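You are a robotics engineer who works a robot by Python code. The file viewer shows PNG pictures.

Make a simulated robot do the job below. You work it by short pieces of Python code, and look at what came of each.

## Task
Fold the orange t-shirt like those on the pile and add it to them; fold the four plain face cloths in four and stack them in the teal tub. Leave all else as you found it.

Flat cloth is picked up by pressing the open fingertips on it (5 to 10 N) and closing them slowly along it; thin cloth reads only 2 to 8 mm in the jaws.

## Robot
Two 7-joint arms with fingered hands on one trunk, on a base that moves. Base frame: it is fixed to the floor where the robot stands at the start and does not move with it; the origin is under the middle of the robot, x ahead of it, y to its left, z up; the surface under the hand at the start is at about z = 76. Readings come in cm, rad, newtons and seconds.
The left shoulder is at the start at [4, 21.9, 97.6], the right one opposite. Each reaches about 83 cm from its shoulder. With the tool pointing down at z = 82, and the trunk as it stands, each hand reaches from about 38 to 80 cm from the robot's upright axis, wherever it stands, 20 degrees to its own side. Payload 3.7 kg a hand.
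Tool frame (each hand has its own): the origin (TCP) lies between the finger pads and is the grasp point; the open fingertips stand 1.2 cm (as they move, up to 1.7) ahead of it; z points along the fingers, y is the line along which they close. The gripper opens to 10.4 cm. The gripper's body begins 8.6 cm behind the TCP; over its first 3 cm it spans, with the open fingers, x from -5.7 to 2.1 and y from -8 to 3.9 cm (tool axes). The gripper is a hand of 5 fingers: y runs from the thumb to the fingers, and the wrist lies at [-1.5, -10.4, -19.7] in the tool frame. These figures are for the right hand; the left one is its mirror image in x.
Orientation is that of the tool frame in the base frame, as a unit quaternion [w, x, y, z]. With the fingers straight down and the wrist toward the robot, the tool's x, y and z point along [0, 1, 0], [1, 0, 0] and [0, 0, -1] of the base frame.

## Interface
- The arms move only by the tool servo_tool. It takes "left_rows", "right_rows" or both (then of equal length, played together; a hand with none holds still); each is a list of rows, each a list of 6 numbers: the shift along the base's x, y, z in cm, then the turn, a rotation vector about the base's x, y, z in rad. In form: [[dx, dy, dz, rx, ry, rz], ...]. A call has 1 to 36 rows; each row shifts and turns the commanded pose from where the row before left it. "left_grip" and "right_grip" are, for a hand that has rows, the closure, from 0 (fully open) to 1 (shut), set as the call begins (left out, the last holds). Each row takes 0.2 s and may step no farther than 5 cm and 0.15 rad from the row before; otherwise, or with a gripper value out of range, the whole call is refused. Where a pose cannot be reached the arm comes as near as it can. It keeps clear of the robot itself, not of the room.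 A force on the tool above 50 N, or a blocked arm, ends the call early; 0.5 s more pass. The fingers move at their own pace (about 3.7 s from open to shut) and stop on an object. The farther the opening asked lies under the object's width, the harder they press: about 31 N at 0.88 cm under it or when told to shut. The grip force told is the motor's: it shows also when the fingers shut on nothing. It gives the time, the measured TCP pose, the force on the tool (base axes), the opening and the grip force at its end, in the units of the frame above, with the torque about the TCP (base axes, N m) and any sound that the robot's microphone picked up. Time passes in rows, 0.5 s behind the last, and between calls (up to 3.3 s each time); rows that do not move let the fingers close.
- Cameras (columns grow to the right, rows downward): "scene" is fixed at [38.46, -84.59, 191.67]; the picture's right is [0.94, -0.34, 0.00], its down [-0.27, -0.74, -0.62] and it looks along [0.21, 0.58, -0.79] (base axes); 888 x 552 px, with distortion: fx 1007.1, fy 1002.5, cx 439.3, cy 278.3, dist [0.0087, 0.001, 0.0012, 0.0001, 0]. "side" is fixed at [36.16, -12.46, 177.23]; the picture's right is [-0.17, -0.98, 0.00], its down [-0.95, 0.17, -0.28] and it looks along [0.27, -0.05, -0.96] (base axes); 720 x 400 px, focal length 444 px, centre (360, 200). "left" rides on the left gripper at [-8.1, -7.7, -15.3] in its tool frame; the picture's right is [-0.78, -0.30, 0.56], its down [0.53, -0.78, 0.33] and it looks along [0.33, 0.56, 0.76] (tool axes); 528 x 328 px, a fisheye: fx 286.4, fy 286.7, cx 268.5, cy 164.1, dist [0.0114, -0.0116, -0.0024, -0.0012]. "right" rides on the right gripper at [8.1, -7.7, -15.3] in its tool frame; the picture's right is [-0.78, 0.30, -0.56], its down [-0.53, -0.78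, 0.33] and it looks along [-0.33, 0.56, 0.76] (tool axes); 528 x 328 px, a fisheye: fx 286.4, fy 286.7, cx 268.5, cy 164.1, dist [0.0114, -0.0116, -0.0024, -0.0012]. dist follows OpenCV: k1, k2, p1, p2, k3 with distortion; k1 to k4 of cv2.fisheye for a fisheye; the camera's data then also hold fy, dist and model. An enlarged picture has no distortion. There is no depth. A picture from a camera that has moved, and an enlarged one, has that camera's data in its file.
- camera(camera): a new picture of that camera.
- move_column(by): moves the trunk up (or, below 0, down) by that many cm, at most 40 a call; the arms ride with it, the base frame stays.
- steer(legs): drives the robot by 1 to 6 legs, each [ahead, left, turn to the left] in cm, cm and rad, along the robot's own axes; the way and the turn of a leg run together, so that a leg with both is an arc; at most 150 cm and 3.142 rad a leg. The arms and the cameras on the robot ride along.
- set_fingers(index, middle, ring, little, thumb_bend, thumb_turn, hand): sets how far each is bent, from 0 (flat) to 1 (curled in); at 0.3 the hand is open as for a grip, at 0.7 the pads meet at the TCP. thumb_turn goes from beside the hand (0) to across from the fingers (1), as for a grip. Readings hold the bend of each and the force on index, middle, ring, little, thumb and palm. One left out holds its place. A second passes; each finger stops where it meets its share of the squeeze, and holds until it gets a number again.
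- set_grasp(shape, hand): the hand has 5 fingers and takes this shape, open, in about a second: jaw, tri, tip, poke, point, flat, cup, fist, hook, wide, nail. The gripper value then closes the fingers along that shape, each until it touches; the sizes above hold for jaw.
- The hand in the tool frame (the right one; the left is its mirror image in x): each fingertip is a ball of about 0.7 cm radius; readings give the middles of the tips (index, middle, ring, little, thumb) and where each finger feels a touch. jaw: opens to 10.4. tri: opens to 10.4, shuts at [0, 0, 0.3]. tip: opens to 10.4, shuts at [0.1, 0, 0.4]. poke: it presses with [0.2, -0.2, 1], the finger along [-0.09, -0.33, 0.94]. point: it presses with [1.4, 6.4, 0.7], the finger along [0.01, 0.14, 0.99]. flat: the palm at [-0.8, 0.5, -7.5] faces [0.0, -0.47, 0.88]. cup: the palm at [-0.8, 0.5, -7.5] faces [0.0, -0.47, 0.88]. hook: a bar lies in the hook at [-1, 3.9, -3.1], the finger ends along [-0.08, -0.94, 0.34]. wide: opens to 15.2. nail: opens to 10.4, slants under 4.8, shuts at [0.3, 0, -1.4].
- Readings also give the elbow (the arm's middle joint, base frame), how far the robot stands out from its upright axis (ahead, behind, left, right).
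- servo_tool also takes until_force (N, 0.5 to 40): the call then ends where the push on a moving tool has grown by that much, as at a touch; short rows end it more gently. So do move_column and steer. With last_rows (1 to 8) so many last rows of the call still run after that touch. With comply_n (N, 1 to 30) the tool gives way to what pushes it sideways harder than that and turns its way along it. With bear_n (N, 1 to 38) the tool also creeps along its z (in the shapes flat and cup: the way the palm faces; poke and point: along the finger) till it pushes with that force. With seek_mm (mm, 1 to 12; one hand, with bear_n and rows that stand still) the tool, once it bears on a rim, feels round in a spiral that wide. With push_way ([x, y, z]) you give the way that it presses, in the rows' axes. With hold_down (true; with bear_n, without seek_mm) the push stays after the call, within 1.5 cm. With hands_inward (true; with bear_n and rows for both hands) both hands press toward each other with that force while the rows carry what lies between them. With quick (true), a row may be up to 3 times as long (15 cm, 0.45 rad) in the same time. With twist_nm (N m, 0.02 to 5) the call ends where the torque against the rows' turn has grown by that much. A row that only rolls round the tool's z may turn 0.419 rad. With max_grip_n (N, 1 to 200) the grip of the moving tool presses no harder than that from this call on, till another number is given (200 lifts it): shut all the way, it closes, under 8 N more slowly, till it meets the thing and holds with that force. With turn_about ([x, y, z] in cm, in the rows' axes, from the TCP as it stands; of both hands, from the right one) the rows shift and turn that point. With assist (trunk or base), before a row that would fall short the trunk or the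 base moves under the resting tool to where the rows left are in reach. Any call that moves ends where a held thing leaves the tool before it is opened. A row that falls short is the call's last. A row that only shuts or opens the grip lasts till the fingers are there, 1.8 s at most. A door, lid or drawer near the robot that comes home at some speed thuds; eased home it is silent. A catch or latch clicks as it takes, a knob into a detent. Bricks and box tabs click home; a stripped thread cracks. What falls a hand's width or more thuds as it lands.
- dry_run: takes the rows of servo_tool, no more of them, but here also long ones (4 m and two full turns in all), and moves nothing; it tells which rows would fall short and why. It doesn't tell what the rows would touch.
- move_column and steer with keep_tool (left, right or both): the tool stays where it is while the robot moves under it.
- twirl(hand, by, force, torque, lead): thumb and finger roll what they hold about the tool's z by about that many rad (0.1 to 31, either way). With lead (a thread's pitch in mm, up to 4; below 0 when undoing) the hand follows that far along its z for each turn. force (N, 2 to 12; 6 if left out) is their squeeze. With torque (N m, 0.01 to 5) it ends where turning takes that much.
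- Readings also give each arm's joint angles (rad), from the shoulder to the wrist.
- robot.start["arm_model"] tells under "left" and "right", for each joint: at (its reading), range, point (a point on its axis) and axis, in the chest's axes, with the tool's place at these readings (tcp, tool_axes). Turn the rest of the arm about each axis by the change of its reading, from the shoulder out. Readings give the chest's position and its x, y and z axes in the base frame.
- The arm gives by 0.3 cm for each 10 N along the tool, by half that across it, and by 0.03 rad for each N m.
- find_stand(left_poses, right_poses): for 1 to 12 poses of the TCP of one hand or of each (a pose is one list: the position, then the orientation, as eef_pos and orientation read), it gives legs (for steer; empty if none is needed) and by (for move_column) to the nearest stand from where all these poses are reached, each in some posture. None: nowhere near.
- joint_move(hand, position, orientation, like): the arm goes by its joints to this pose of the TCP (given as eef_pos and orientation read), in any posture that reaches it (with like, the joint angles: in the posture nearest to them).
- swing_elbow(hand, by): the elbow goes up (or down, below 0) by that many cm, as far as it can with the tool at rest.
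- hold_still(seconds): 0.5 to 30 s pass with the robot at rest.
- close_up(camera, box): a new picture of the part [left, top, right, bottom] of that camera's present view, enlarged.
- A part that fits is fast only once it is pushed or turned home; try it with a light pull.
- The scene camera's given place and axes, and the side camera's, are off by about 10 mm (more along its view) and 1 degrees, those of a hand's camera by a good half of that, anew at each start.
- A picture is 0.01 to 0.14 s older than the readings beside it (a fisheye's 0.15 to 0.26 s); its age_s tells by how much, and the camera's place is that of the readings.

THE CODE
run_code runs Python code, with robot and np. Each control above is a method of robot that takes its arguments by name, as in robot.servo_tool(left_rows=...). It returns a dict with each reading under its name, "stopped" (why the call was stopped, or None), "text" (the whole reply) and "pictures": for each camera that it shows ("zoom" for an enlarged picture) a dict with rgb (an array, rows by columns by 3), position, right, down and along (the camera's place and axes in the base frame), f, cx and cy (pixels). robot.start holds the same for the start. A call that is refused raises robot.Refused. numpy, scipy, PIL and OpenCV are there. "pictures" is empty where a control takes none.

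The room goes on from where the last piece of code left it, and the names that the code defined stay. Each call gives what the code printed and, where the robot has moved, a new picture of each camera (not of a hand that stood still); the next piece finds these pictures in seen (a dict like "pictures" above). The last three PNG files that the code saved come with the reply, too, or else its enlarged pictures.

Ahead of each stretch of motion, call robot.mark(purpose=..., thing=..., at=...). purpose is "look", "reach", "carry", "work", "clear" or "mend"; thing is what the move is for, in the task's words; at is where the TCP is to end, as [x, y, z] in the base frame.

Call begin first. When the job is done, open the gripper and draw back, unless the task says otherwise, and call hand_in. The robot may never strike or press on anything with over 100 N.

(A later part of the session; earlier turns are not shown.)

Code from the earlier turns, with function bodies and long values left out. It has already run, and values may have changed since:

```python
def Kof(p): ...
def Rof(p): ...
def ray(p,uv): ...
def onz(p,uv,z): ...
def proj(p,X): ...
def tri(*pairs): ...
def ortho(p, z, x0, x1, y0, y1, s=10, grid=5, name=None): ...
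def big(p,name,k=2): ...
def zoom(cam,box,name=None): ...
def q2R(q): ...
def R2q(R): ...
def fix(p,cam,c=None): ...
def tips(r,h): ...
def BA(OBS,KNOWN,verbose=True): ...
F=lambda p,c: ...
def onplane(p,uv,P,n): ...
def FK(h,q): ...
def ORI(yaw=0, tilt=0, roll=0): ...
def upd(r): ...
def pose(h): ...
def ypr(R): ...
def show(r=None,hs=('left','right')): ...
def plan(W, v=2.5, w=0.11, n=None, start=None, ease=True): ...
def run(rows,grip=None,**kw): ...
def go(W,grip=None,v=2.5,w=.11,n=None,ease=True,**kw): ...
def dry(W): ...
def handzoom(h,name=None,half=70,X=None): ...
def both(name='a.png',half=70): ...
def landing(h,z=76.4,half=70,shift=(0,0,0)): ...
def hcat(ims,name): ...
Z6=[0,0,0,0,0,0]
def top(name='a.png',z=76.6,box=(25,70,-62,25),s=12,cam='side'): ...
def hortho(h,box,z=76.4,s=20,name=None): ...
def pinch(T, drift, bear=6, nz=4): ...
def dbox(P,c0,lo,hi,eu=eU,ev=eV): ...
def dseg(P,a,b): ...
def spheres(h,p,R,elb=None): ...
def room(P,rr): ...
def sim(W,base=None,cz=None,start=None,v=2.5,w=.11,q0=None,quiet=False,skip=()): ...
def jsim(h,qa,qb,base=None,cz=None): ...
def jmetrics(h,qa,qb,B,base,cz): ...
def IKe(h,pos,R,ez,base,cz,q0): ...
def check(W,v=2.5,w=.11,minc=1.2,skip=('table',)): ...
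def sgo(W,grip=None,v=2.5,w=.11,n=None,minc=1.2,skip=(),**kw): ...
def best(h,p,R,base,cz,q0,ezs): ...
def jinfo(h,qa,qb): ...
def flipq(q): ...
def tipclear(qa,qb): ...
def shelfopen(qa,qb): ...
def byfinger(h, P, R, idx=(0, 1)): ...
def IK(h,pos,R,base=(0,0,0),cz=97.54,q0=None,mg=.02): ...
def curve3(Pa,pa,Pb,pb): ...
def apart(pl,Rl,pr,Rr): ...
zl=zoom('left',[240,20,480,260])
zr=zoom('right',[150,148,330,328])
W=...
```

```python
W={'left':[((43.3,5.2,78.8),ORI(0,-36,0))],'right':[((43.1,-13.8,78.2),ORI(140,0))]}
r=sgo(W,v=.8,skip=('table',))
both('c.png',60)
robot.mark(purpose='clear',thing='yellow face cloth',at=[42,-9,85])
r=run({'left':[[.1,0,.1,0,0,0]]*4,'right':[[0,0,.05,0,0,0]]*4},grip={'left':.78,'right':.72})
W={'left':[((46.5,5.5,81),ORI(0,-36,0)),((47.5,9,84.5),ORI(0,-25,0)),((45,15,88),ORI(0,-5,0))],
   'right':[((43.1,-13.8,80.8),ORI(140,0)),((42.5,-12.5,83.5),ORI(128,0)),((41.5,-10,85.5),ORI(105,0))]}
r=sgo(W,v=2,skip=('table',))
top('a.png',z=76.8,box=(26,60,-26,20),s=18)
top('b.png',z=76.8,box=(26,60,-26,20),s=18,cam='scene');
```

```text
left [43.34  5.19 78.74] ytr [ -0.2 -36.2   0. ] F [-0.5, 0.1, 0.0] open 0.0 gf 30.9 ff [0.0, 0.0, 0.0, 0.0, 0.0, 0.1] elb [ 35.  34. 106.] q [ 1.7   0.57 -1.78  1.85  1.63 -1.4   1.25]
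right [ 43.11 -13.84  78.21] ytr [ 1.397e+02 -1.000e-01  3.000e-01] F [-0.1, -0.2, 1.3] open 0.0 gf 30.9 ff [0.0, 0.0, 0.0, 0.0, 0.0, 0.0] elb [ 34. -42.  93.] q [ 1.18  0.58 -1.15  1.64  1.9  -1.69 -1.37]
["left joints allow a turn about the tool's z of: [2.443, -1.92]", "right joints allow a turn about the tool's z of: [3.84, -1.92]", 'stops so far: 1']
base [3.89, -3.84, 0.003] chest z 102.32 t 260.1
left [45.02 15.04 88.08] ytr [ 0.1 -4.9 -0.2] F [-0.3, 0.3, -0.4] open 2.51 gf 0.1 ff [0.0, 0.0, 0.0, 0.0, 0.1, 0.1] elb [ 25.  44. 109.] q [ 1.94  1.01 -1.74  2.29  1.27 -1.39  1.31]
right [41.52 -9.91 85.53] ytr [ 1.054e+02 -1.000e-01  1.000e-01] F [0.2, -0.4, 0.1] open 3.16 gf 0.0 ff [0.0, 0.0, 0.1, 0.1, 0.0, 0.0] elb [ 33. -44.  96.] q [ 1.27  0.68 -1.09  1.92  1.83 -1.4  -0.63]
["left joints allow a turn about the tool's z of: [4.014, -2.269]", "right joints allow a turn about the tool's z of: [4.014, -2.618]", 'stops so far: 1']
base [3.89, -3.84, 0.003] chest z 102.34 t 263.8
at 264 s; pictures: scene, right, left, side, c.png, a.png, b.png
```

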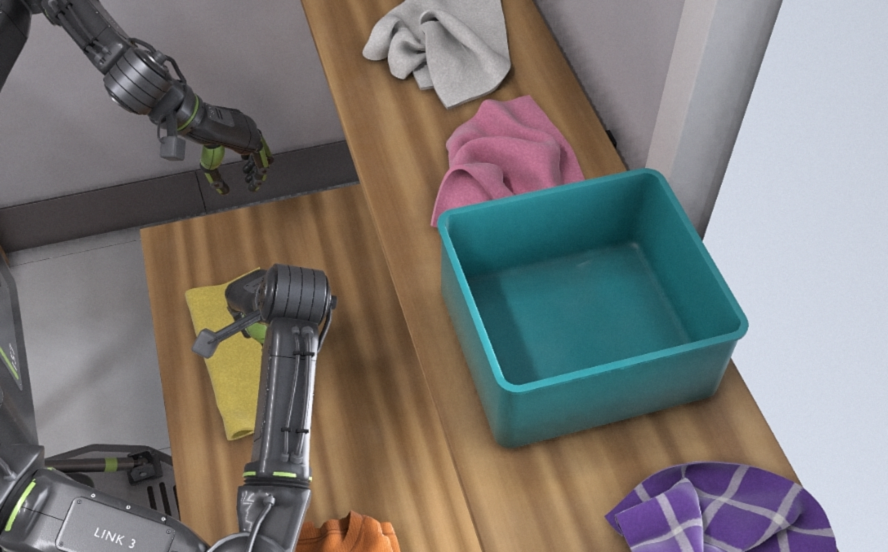

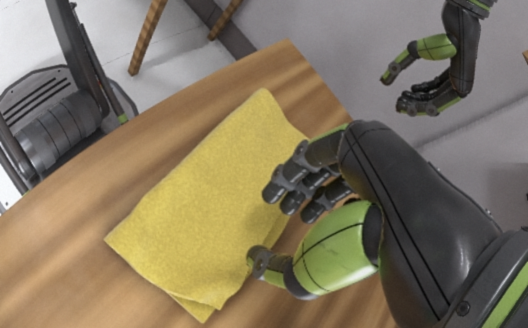

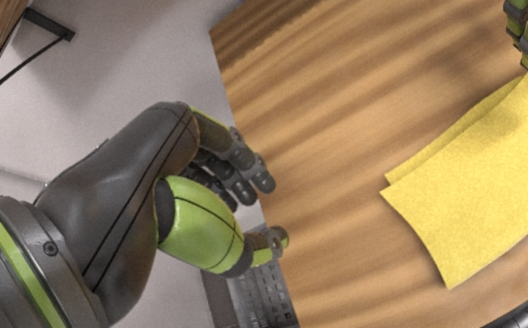

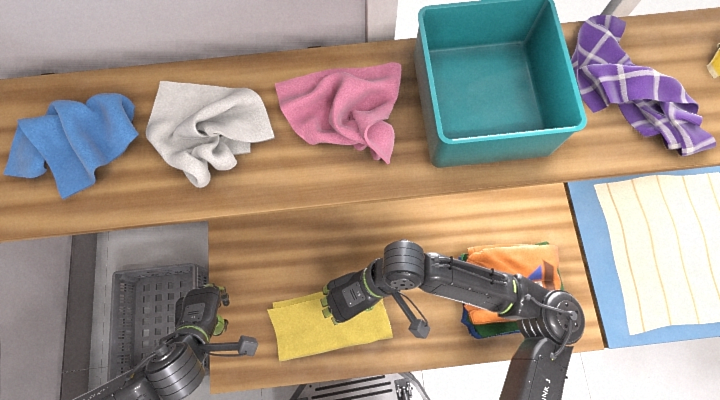

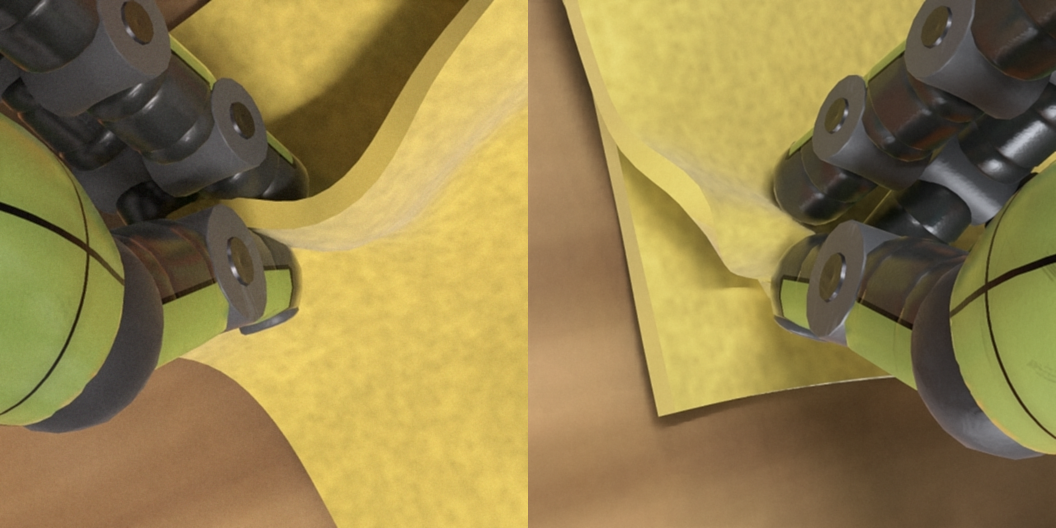

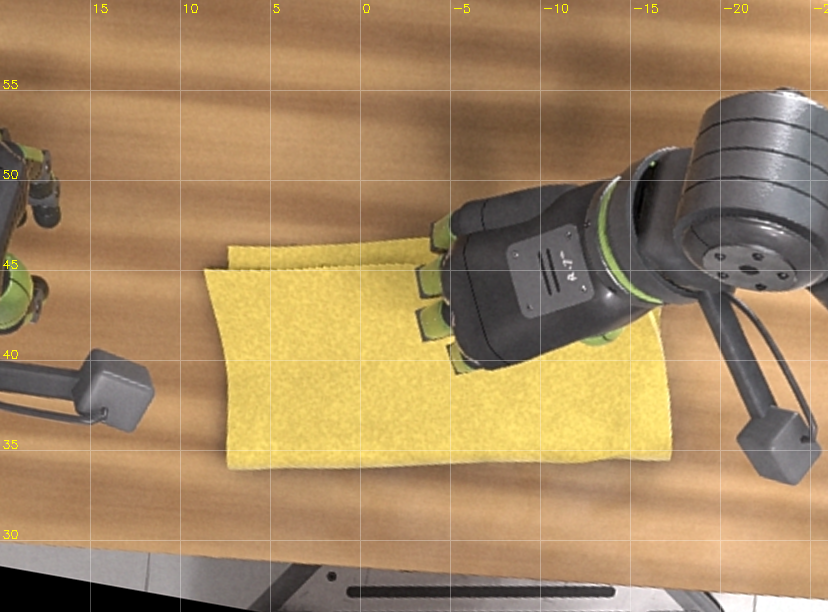

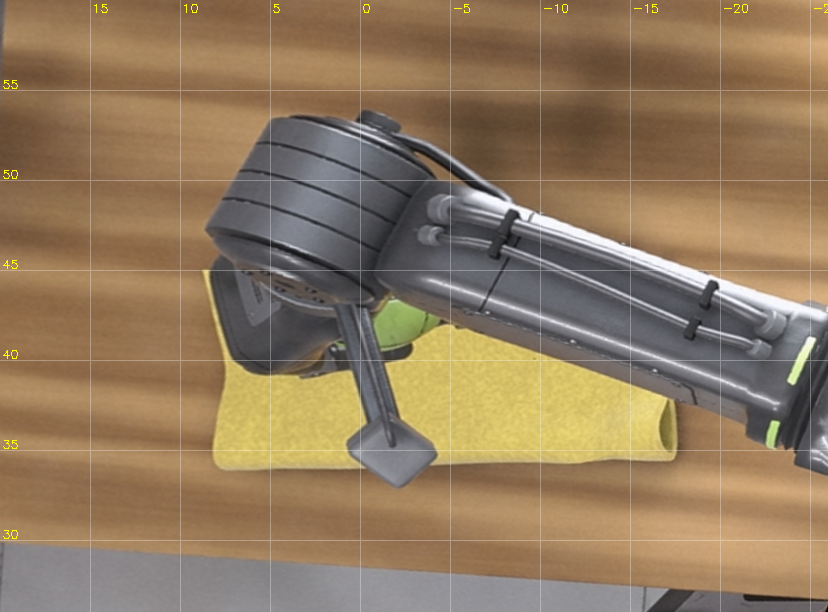

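```python
hcat([hortho('left',(28,52,-8,16),z=76.8,s=22),hortho('right',(28,52,-22,12),z=76.8,s=22)],'b.png')
```

```text
at 264 s; pictures: b.png
```

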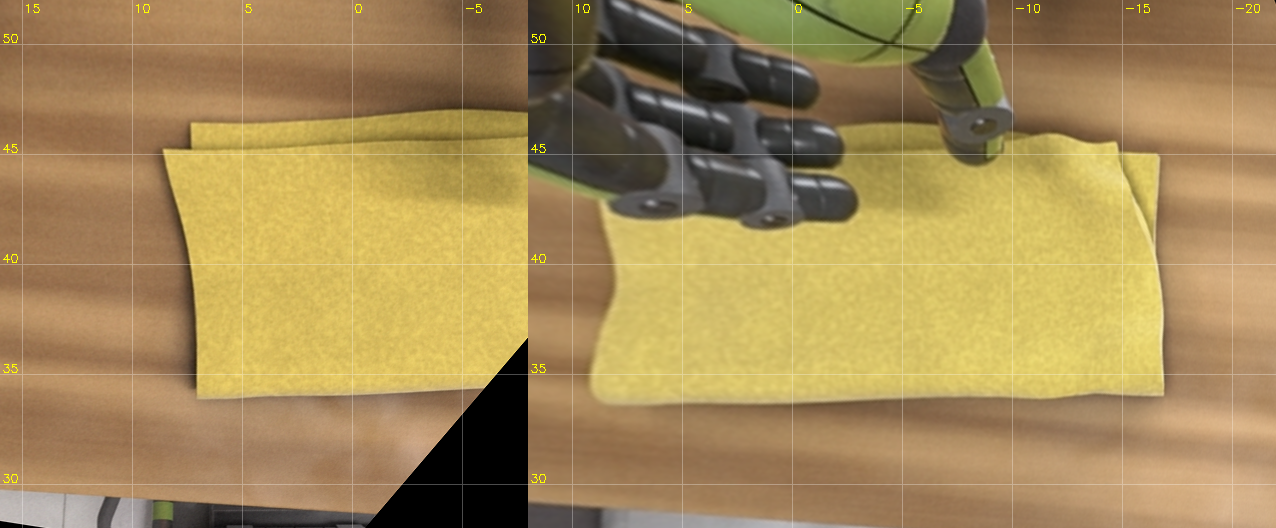

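```python
R=ORI(91,0);P=np.array([40.0,-6.7,78.0])
robot.mark(purpose='reach',thing='yellow face cloth',at=P.tolist())
r=sgo({'right':[(P+[.3,-.6,3.5],ORI(94,0)),(P,R)]},grip=.47,v=1.5,skip=('table',))
r=run({'right':[Z6]*4},bear_n=6);show(r,['right'])
handzoom('right','a.png',75)
r=run({'right':[Z6]*10},grip=1.0,bear_n=6);show(r,['right'])
handzoom('right','b.png',75)
top('c.png',z=76.8,box=(26,60,-26,20),s=18);
```

```text
right [39.94 -6.77 78.  ] ytr [90.9  0.   0.1] F [-0.1, -0.1, 0.3] open 5.45 gf 0.1 ff [0.0, 0.0, 0.1, 0.0, 0.1, 0.1] elb [ 32. -44.  92.] q [ 1.12  0.68 -1.2   2.06  1.48 -1.18 -0.31]
["right joints allow a turn about the tool's z of: [2.793, -3.142]", 'stops so far: 1']
base [3.89, -3.84, 0.003] chest z 102.34 t 265.5
right [39.96 -6.71 77.57] ytr [91.   0.1 -0.1] F [-0.7, 0.1, 5.3] open 5.59 gf 0.0 ff [0.0, 0.0, 0.0, 0.0, 0.0, 0.0] elb [ 32. -44.  92.] q [ 1.11  0.68 -1.2   2.06  1.48 -1.17 -0.32]
["right joints allow a turn about the tool's z of: [2.793, -3.142]", 'stops so far: 1']
base [3.89, -3.84, 0.003] chest z 102.35 t 266.8
right [40.   -6.72 77.53] ytr [90.9  0.1 -0.2] F [0.3, -0.3, 6.5] open 0.0 gf 31.2 ff [0.0, 0.0, 0.0, 0.0, 0.0, 0.0] elb [ 32. -44.  91.] q [ 1.11  0.68 -1.2   2.06  1.47 -1.17 -0.32]
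["right joints allow a turn about the tool's z of: [2.793, -3.142]", 'stops so far: 1']
base [3.9, -3.84, 0.003] chest z 102.35 t 271.4
at 271 s; pictures: scene, right, side, a.png, b.png, c.png
```

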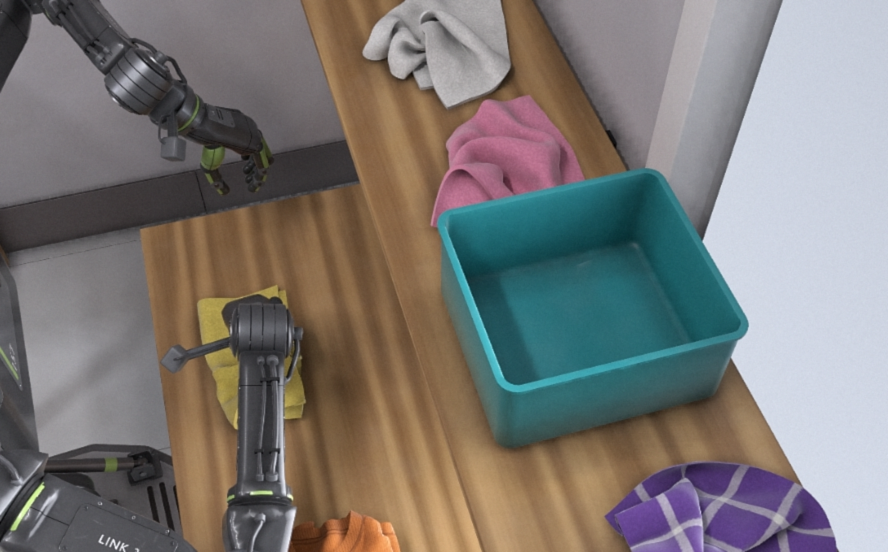

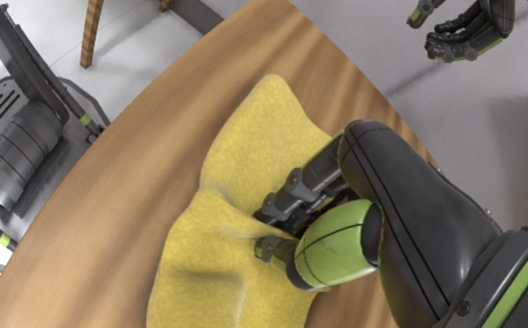

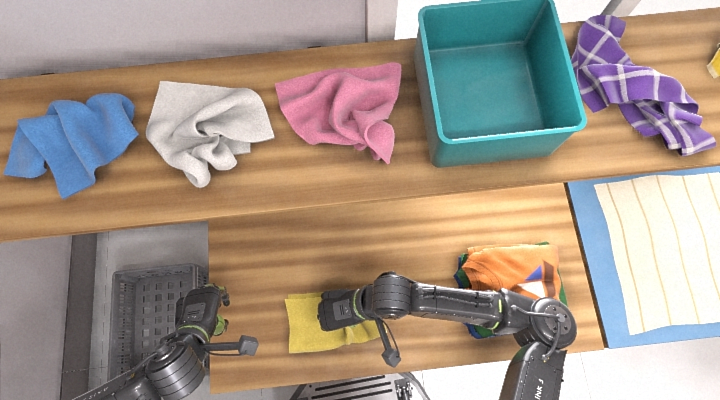

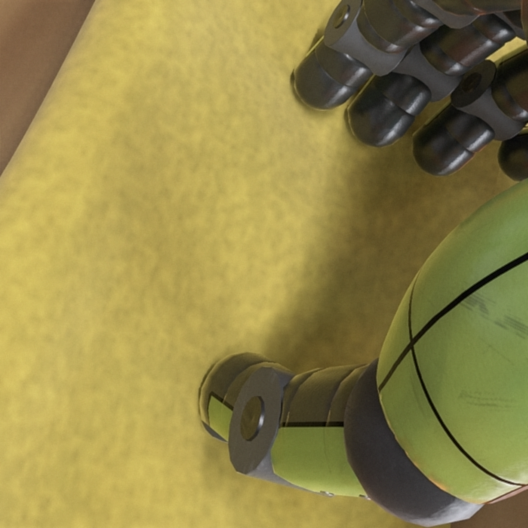

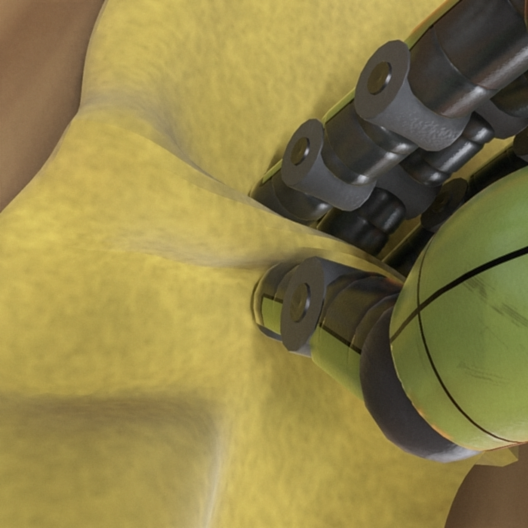

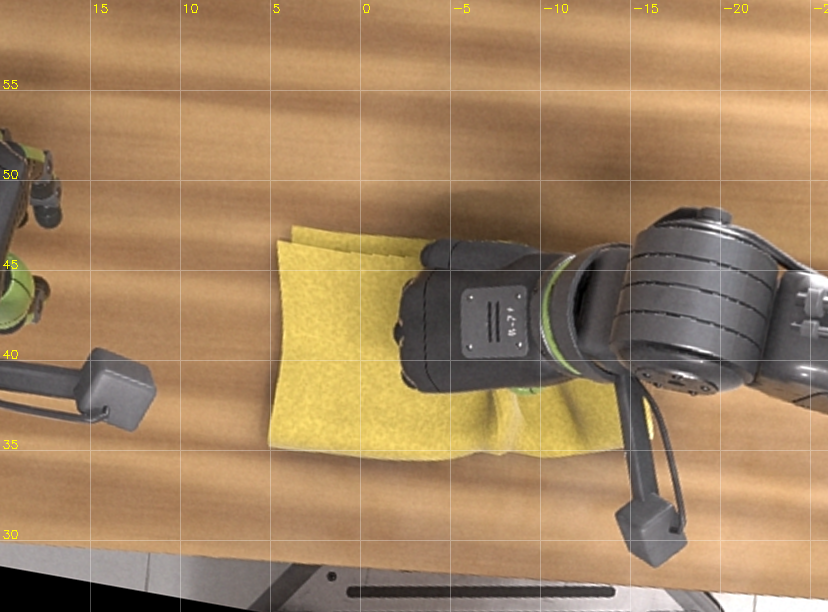

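```python
robot.mark(purpose='work',thing='yellow face cloth',at=[40,-6.7,92])
r=sgo({'right':[((40,-6.7,83.5),ORI(91,0))]},v=1.3,skip=('table',))
zl=zoom('left',[380,60,528,260]);zr=zoom('right',[110,90,350,328]);hcat([zl['rgb'],zr['rgb']],'a.png')
zs=zoom('scene',[170,270,340,440],'b.png')
```

```text
right [39.92 -6.8  83.28] ytr [90.9 -0.   0. ] F [0.0, -0.3, -0.2] open 0.0 gf 30.5 ff [0.0, 0.0, 0.0, 0.0, 0.1, 0.0] elb [ 33. -44.  94.] q [ 1.22  0.66 -1.13  2.08  1.58 -1.26 -0.25]
["right joints allow a turn about the tool's z of: [2.793, -2.967]", 'stops so far: 1']
base [3.89, -3.84, 0.003] chest z 102.34 t 273.1
at 273 s; pictures: scene, right, side, a.png, b.png
```

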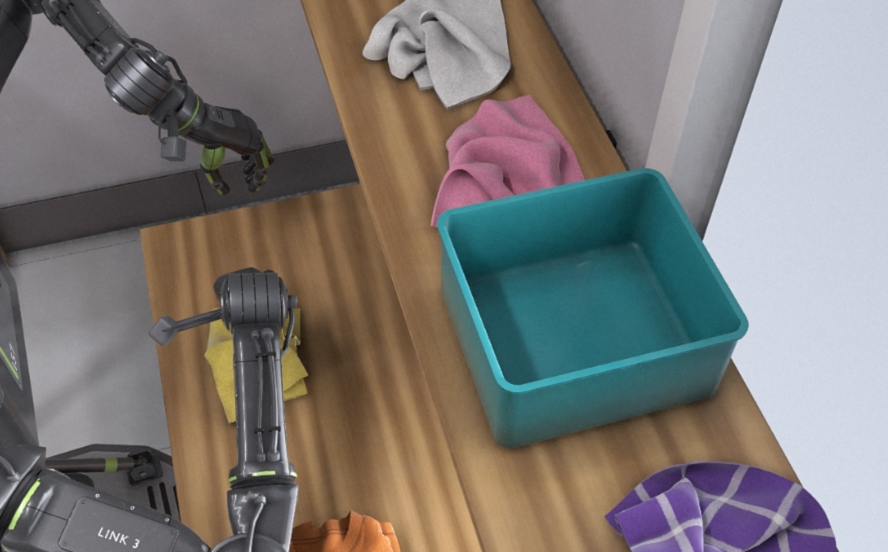

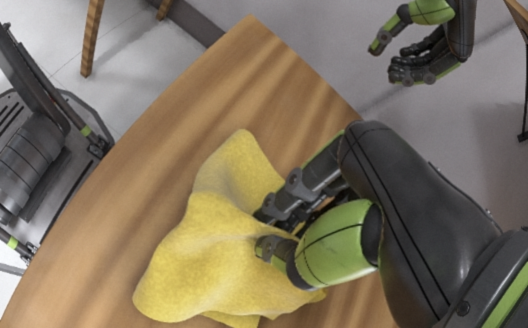

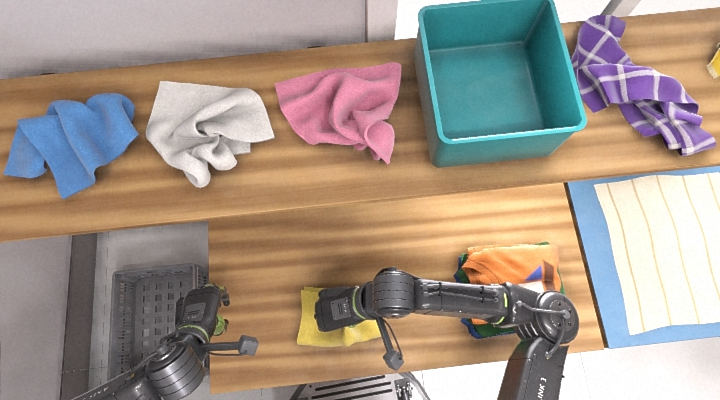

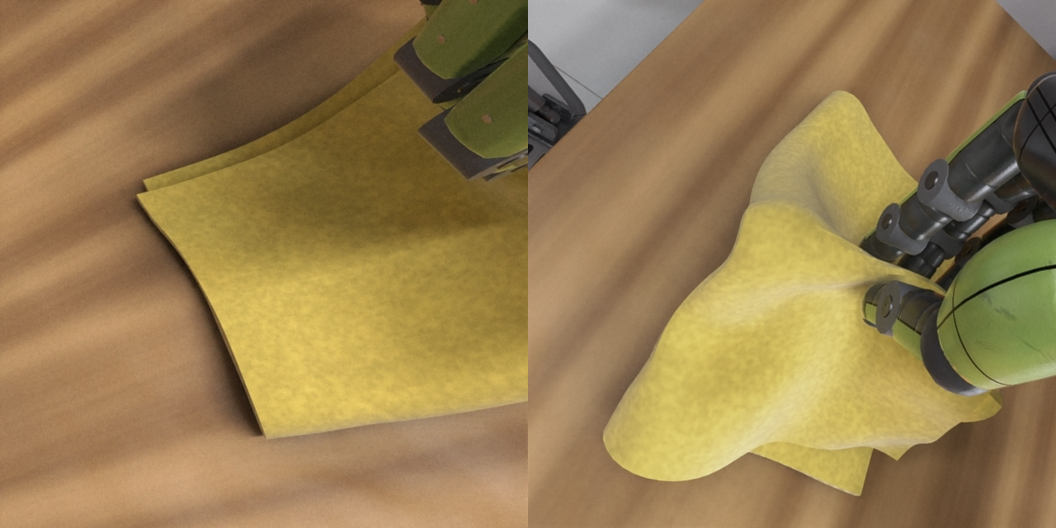

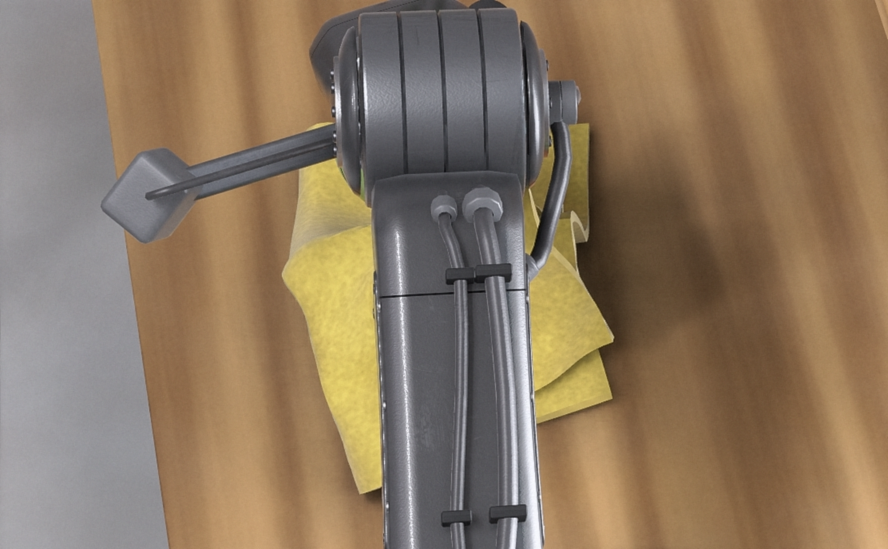

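```python
W={'right':[((40.5,-7,90.5),ORI(88,0)),((43,-11,95),ORI(45,0)),((45,-15,97),ORI(-4,0))]}
sim(W)
robot.mark(purpose='carry',thing='yellow face cloth',at=[45,-15,97])
r=sgo(W,v=2,w=.11)
```

```text
right rows 21 ikerr 0.0 {} q [ 1.7   0.65 -1.16  2.18  1.27 -1.9   1.46] elb [ 34. -43. 107.]
hands apart 8.9 4
right [ 45.08 -14.95  96.91] ytr [-4.2 -0.1  0.2] F [0.3, -0.2, 0.1] open 0.0 gf 31.3 ff [0.0, 0.0, 0.0, 0.0, 0.0, 0.0] elb [ 33. -44. 110.] q [ 1.83  0.68 -1.31  2.19  1.33 -1.79  1.51]
["right joints allow a turn about the tool's z of: [2.269, -4.014]", 'stops so far: 1']
base [3.89, -3.84, 0.003] chest z 102.4 t 277.8
at 278 s; pictures: scene, right, side
```

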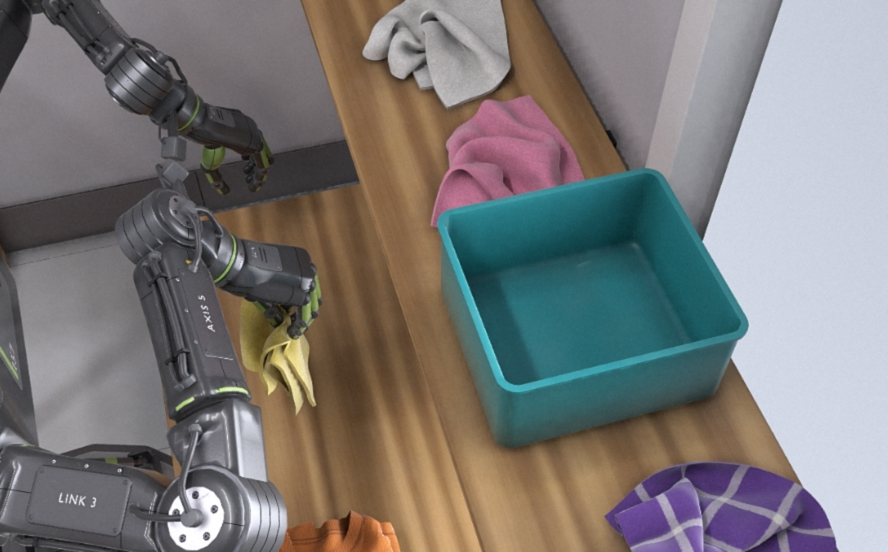

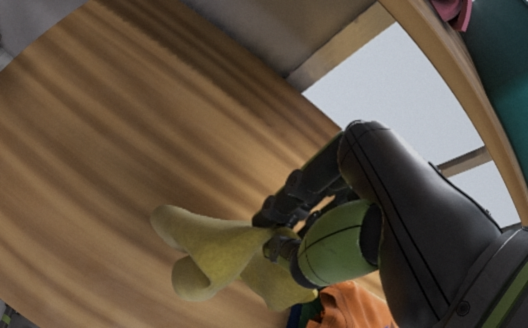

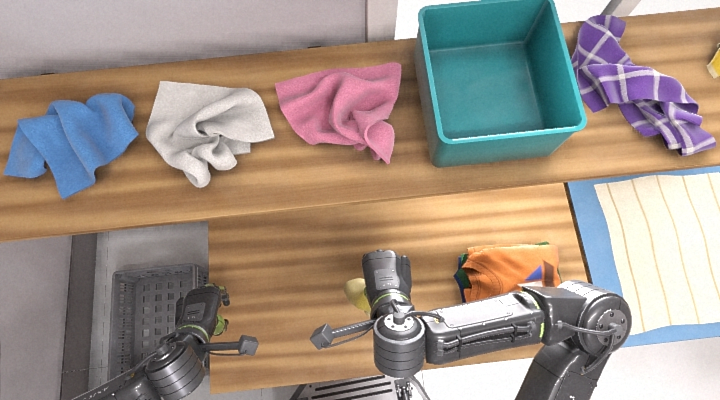

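```python
zs=zoom('scene',[215,285,355,425],'a.png')
zr=zoom('right',[135,170,335,328]);L=robot.camera(camera='left')['pictures']['left'];hcat([L['rgb'],zr['rgb']],'b.png')
```

```text
at 279 s; pictures: a.png, b.png
```

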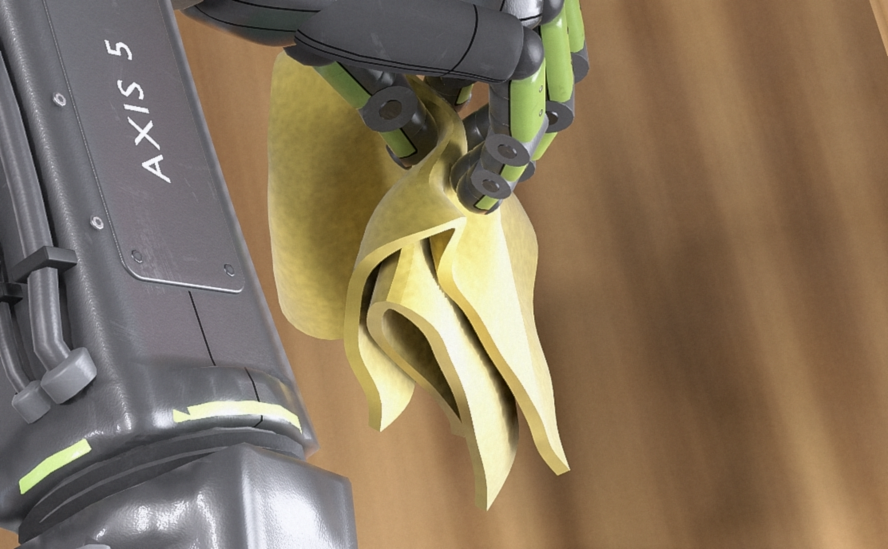

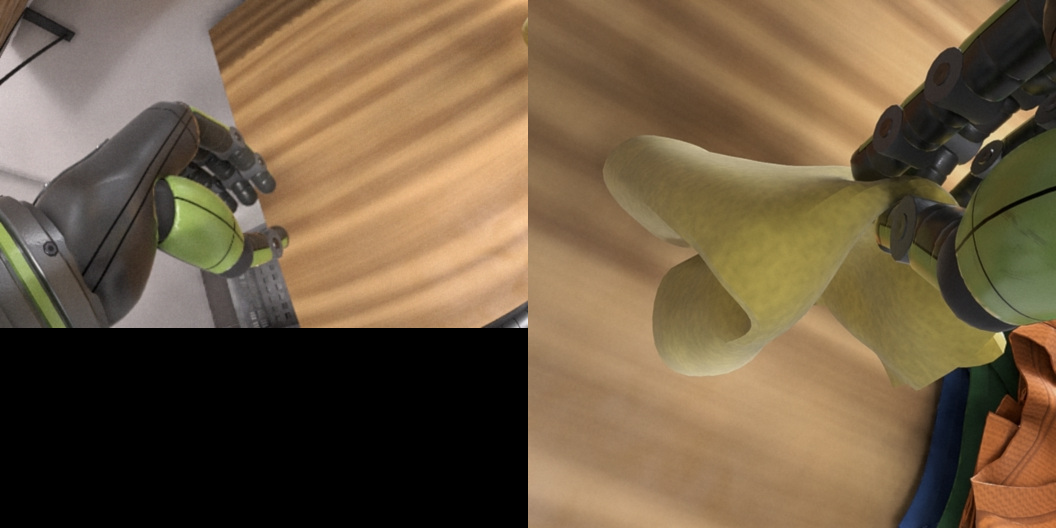

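```python
W={'right':[((38,-12,91),ORI(-4,-5)),((41.5,-12,87),ORI(-4,-10)),((47,-12,83),ORI(-4,-16)),((52,-12,80),ORI(-4,-20))]}
sim(W)
robot.mark(purpose='work',thing='yellow face cloth',at=[52,-12,80])
r=sgo(W,v=1.6,skip=('table',))
zs=zoom('scene',[220,300,400,460],'a.png')
zr=zoom('right',[135,150,355,328],'b.png')
top('c.png',z=77.4,box=(30,62,-28,4),s=20);
```

```text
right rows 14 ikerr 0.0 {'shelf': (4.3, 13), 'table': (4.7, 13)} q [ 1.52  0.53 -1.52  1.73  1.25 -1.52  1.27] elb [ 36. -40. 101.]
hands apart 5.0 7
right [ 52.   -11.94  80.02] ytr [ -3.8 -19.8  -0.1] F [-0.9, -0.6, -0.2] open 0.0 gf 31.2 ff [0.0, 0.1, 0.0, 0.0, 0.1, 0.1] elb [ 37. -40. 103.] q [ 1.59  0.52 -1.6   1.74  1.29 -1.47  1.3 ]
["right joints allow a turn about the tool's z of: [1.92, -2.443]", 'stops so far: 1']
base [3.89, -3.84, 0.003] chest z 102.23 t 283.3
at 283 s; pictures: scene, right, side, a.png, b.png, c.png
```

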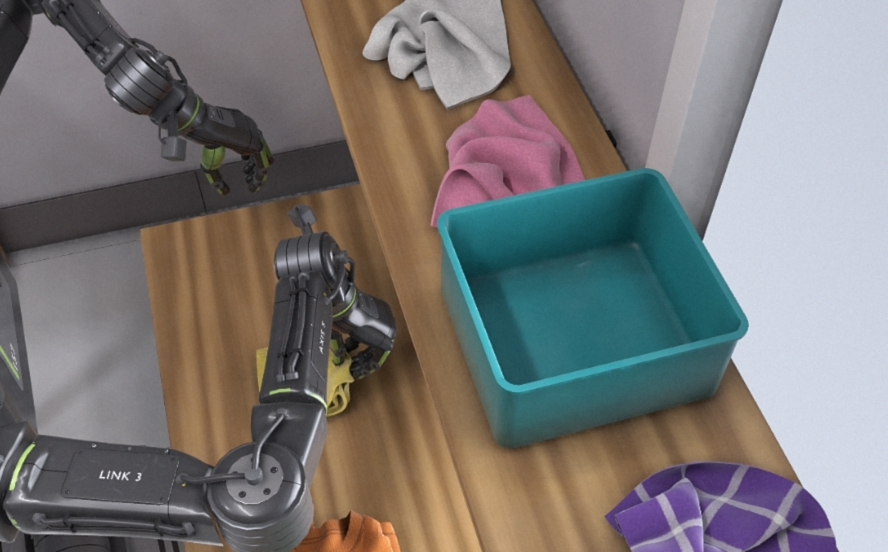

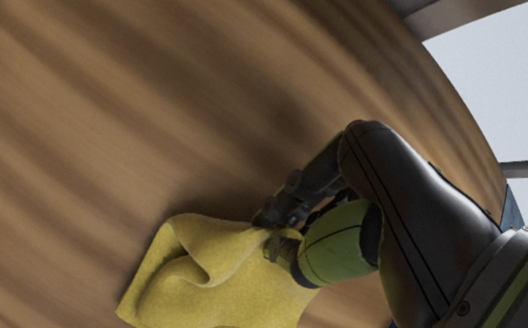

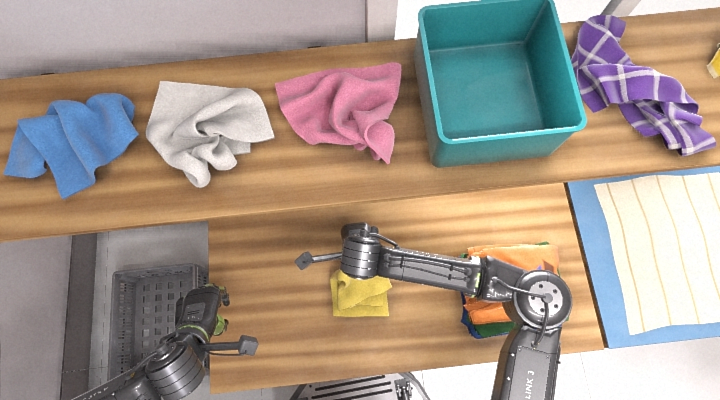

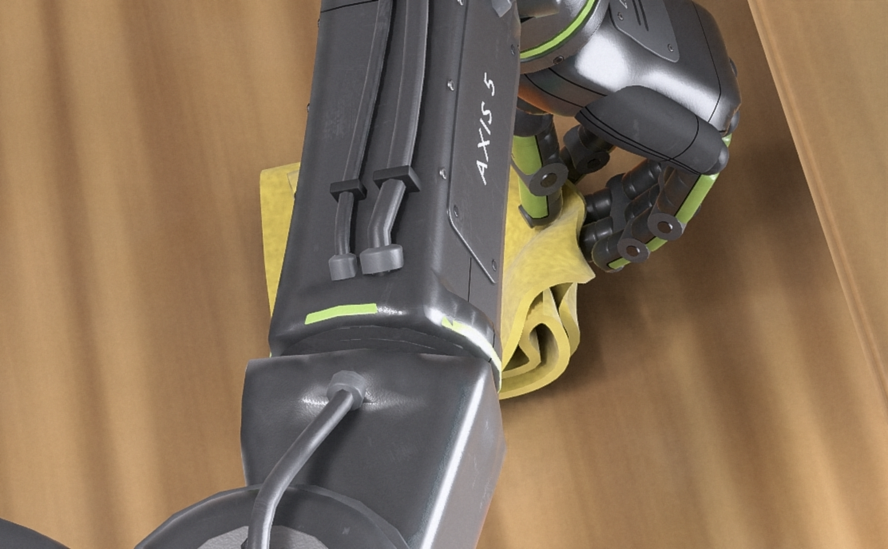

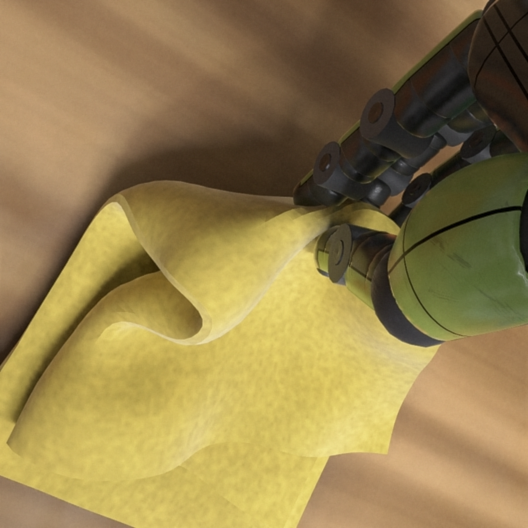

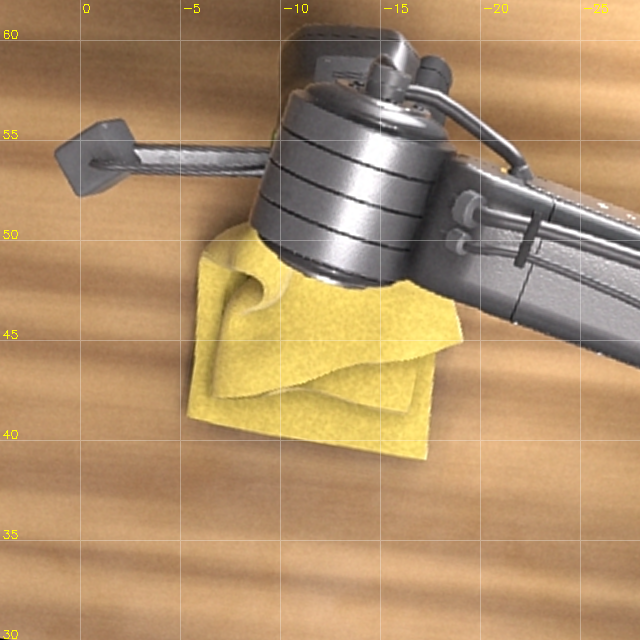

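```python
r=sgo({'right':[((52.3,-12,78.7),ORI(-4,-7))]},v=.6,skip=('table',))
r=run({'right':[[.05,0,0,0,0,0]]*12},grip=.33);show(r,['right'])
handzoom('right','a.png',100)
robot.mark(purpose='clear',thing='yellow face cloth',at=[48,-20,85])
r=sgo({'right':[((53,-12.3,82),ORI(-4,-5)),((48,-20,85),ORI(15,5))]},v=2,skip=('table',))
top('c.png',z=77.4,box=(30,62,-28,4),s=20);
hortho('right',(34,60,-25,1),z=77.4,s=24,name='b.png');
```

```text
right [ 52.28 -12.02  78.75] ytr [-4.2 -7.4  0.1] F [-0.3, -0.3, 1.0] open 0.0 gf 31.1 ff [0.0, 0.1, 0.0, 0.1, 0.1, 0.0] elb [ 36. -41. 102.] q [ 1.57  0.56 -1.65  1.92  1.02 -1.43  1.48]
["right joints allow a turn about the tool's z of: [2.094, -3.665]", 'stops so far: 1']
base [3.89, -3.84, 0.003] chest z 102.23 t 284.4
right [ 52.84 -12.05  78.72] ytr [-4.1 -7.  -0.1] F [-0.4, -0.2, 0.2] open 6.96 gf 0.2 ff [0.0, 0.0, 0.1, 0.0, 0.1, 0.0] elb [ 36. -41. 102.] q [ 1.57  0.56 -1.65  1.9   1.02 -1.43  1.48]
["right joints allow a turn about the tool's z of: [2.269, -3.665]", 'stops so far: 1']
base [3.89, -3.84, 0.003] chest z 102.23 t 287.7
right [ 48.01 -20.05  84.99] ytr [15.1  4.9  0.3] F [0.5, 0.0, 0.4] open 6.96 gf 0.0 ff [0.0, 0.0, 0.0, 0.0, 0.1, 0.1] elb [ 26. -52. 104.] q [ 1.66  1.03 -1.61  2.3   0.98 -1.2   1.14]
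["right joints allow a turn about the tool's z of: [1.92, -3.84]", 'stops so far: 1']
base [3.89, -3.84, 0.003] chest z 102.37 t 289.8
at 290 s; pictures: scene, right, side, a.png, c.png, b.png
```

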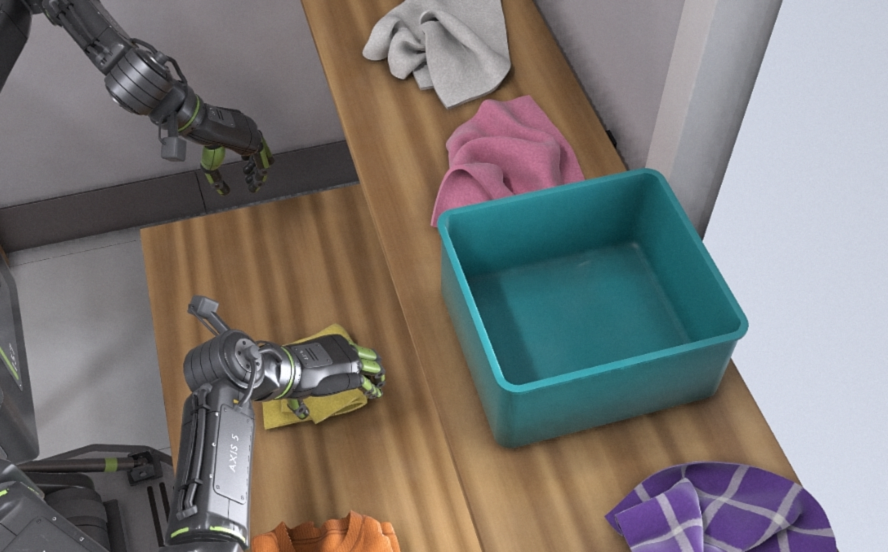

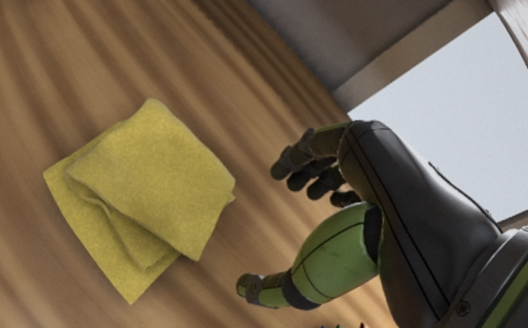

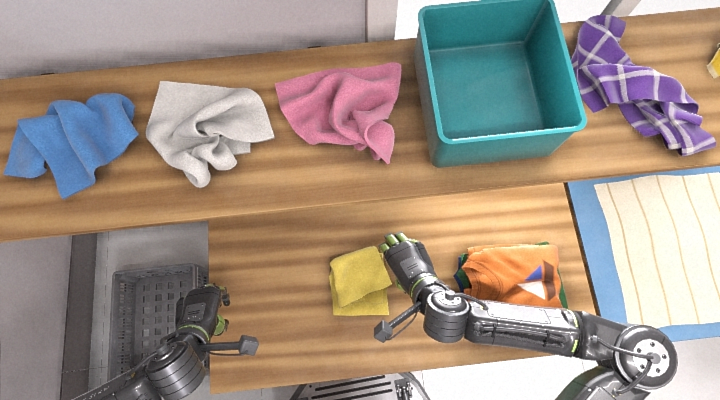

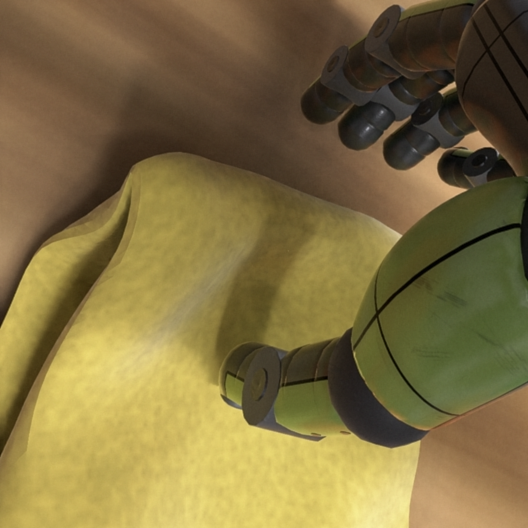

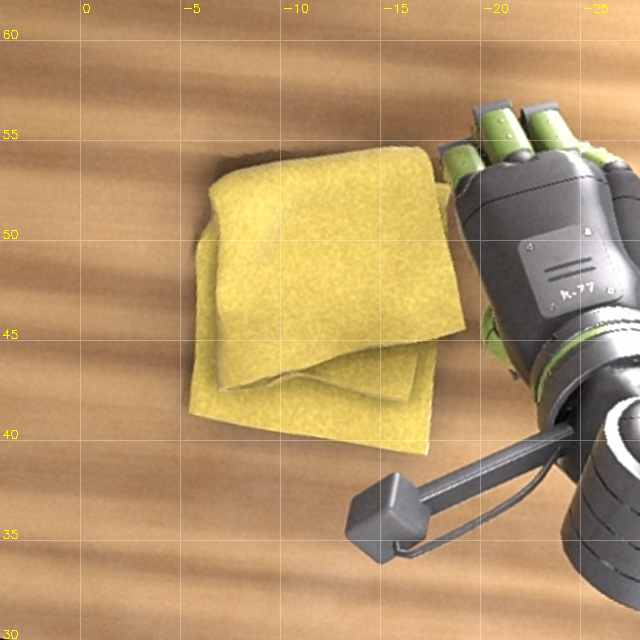

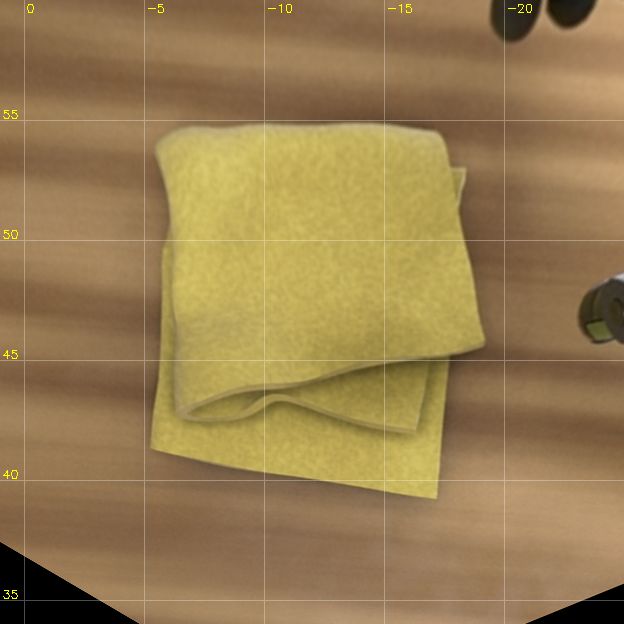

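```python
R=ORI(25,0);P=np.array([48.8,-15.8,78.9])
robot.mark(purpose='mend',thing='yellow face cloth',at=P.tolist())
r=sgo({'right':[(P+[0,-.8,3],ORI(23,1)),(P+[0,0,1.2],R)]},grip=.71,v=1.2,skip=('table',))
r=run({'right':[Z6]*1})
im=landing('right',77.7,55);hcat([im],'a.png')
```

```text
right [ 48.89 -15.78  80.09] ytr [25.   0.1 -0.2] F [0.4, -0.2, 0.4] open 3.09 gf 0.0 ff [0.1, 0.0, 0.0, 0.1, 0.0, 0.1] elb [ 30. -49. 102.] q [ 1.56  0.88 -1.66  2.17  0.98 -1.1   1.  ]
["right joints allow a turn about the tool's z of: [2.094, -3.665]", 'stops so far: 1']
base [3.89, -3.84, 0.003] chest z 102.37 t 291.6
at 292 s; pictures: scene, right, side, a.png
```

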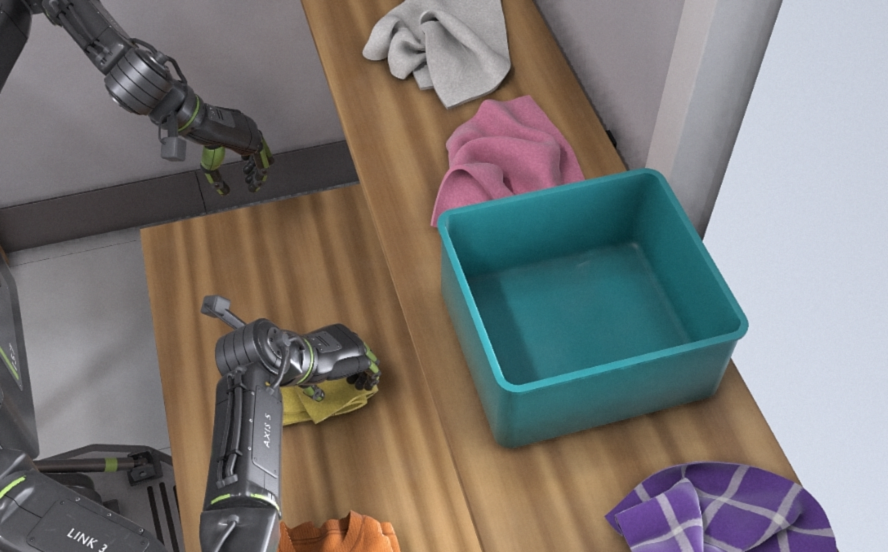

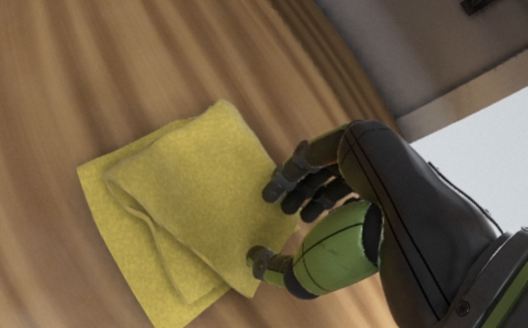

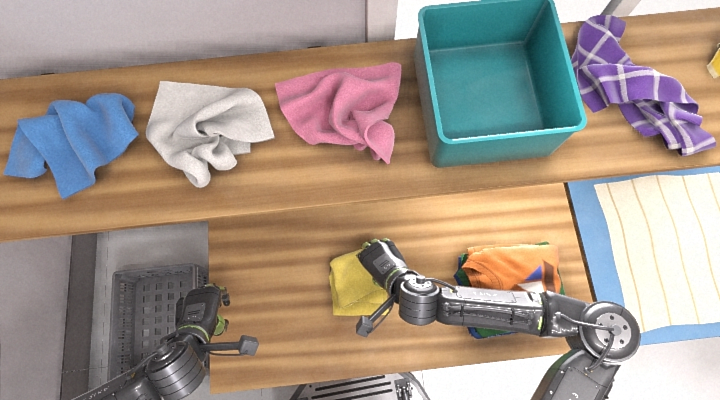

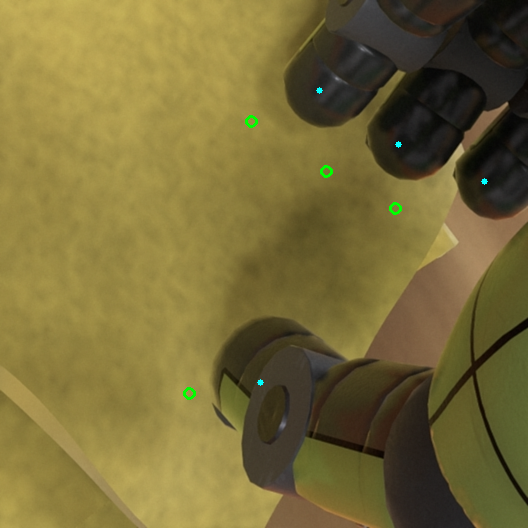

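```python
r=run(plan({'right':[((48.8,-15.8,78.7),R)]},v=.8))
r=run({'right':[Z6]*4},bear_n=5);show(r,['right'])
r=run({'right':[Z6]*8},grip=1.0,bear_n=5);show(r,['right'])
r=sgo({'right':[((48.3,-15.6,80.3),R)]},v=.8,skip=('table',))
handzoom('right','a.png',100)
zoom('scene',[250,330,400,440],'b.png')
top('c.png',z=77.4,box=(30,62,-28,4),s=20);
```

```text
right [ 48.79 -15.75  78.44] ytr [24.9 -0.2  0.1] F [0.6, -0.5, 3.1] open 2.72 gf 0.1 ff [0.0, 0.1, 0.0, 0.0, 0.0, 0.0] elb [ 30. -49. 101.] q [ 1.52  0.88 -1.67  2.16  0.94 -1.08  1.02]
["right joints allow a turn about the tool's z of: [2.094, -3.665]", 'stops so far: 1']
base [3.89, -3.84, 0.003] chest z 102.38 t 294.0
right [ 48.8  -15.81  78.3 ] ytr [25.  -0.3  0.2] F [0.3, -1.4, 4.7] open 0.0 gf 31.2 ff [0.0, 0.1, 0.1, 0.0, 0.0, 0.1] elb [ 30. -49. 101.] q [ 1.52  0.88 -1.67  2.16  0.93 -1.08  1.01]
["right joints allow a turn about the tool's z of: [2.094, -3.665]", 'stops so far: 1']
base [3.89, -3.84, 0.003] chest z 102.38 t 297.4
right [ 48.24 -15.58  80.04] ytr [25.   0.1 -0.1] F [0.4, -0.4, 0.5] open 0.0 gf 31.2 ff [0.1, 0.0, 0.0, 0.1, 0.0, 0.1] elb [ 30. -49. 102.] q [ 1.55  0.88 -1.64  2.19  0.96 -1.12  1.02]
["right joints allow a turn about the tool's z of: [2.094, -3.665]", 'stops so far: 1']
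base [3.89, -3.83, 0.003] chest z 102.37 t 298.7
at 299 s; pictures: scene, right, side, a.png, b.png, c.png
```

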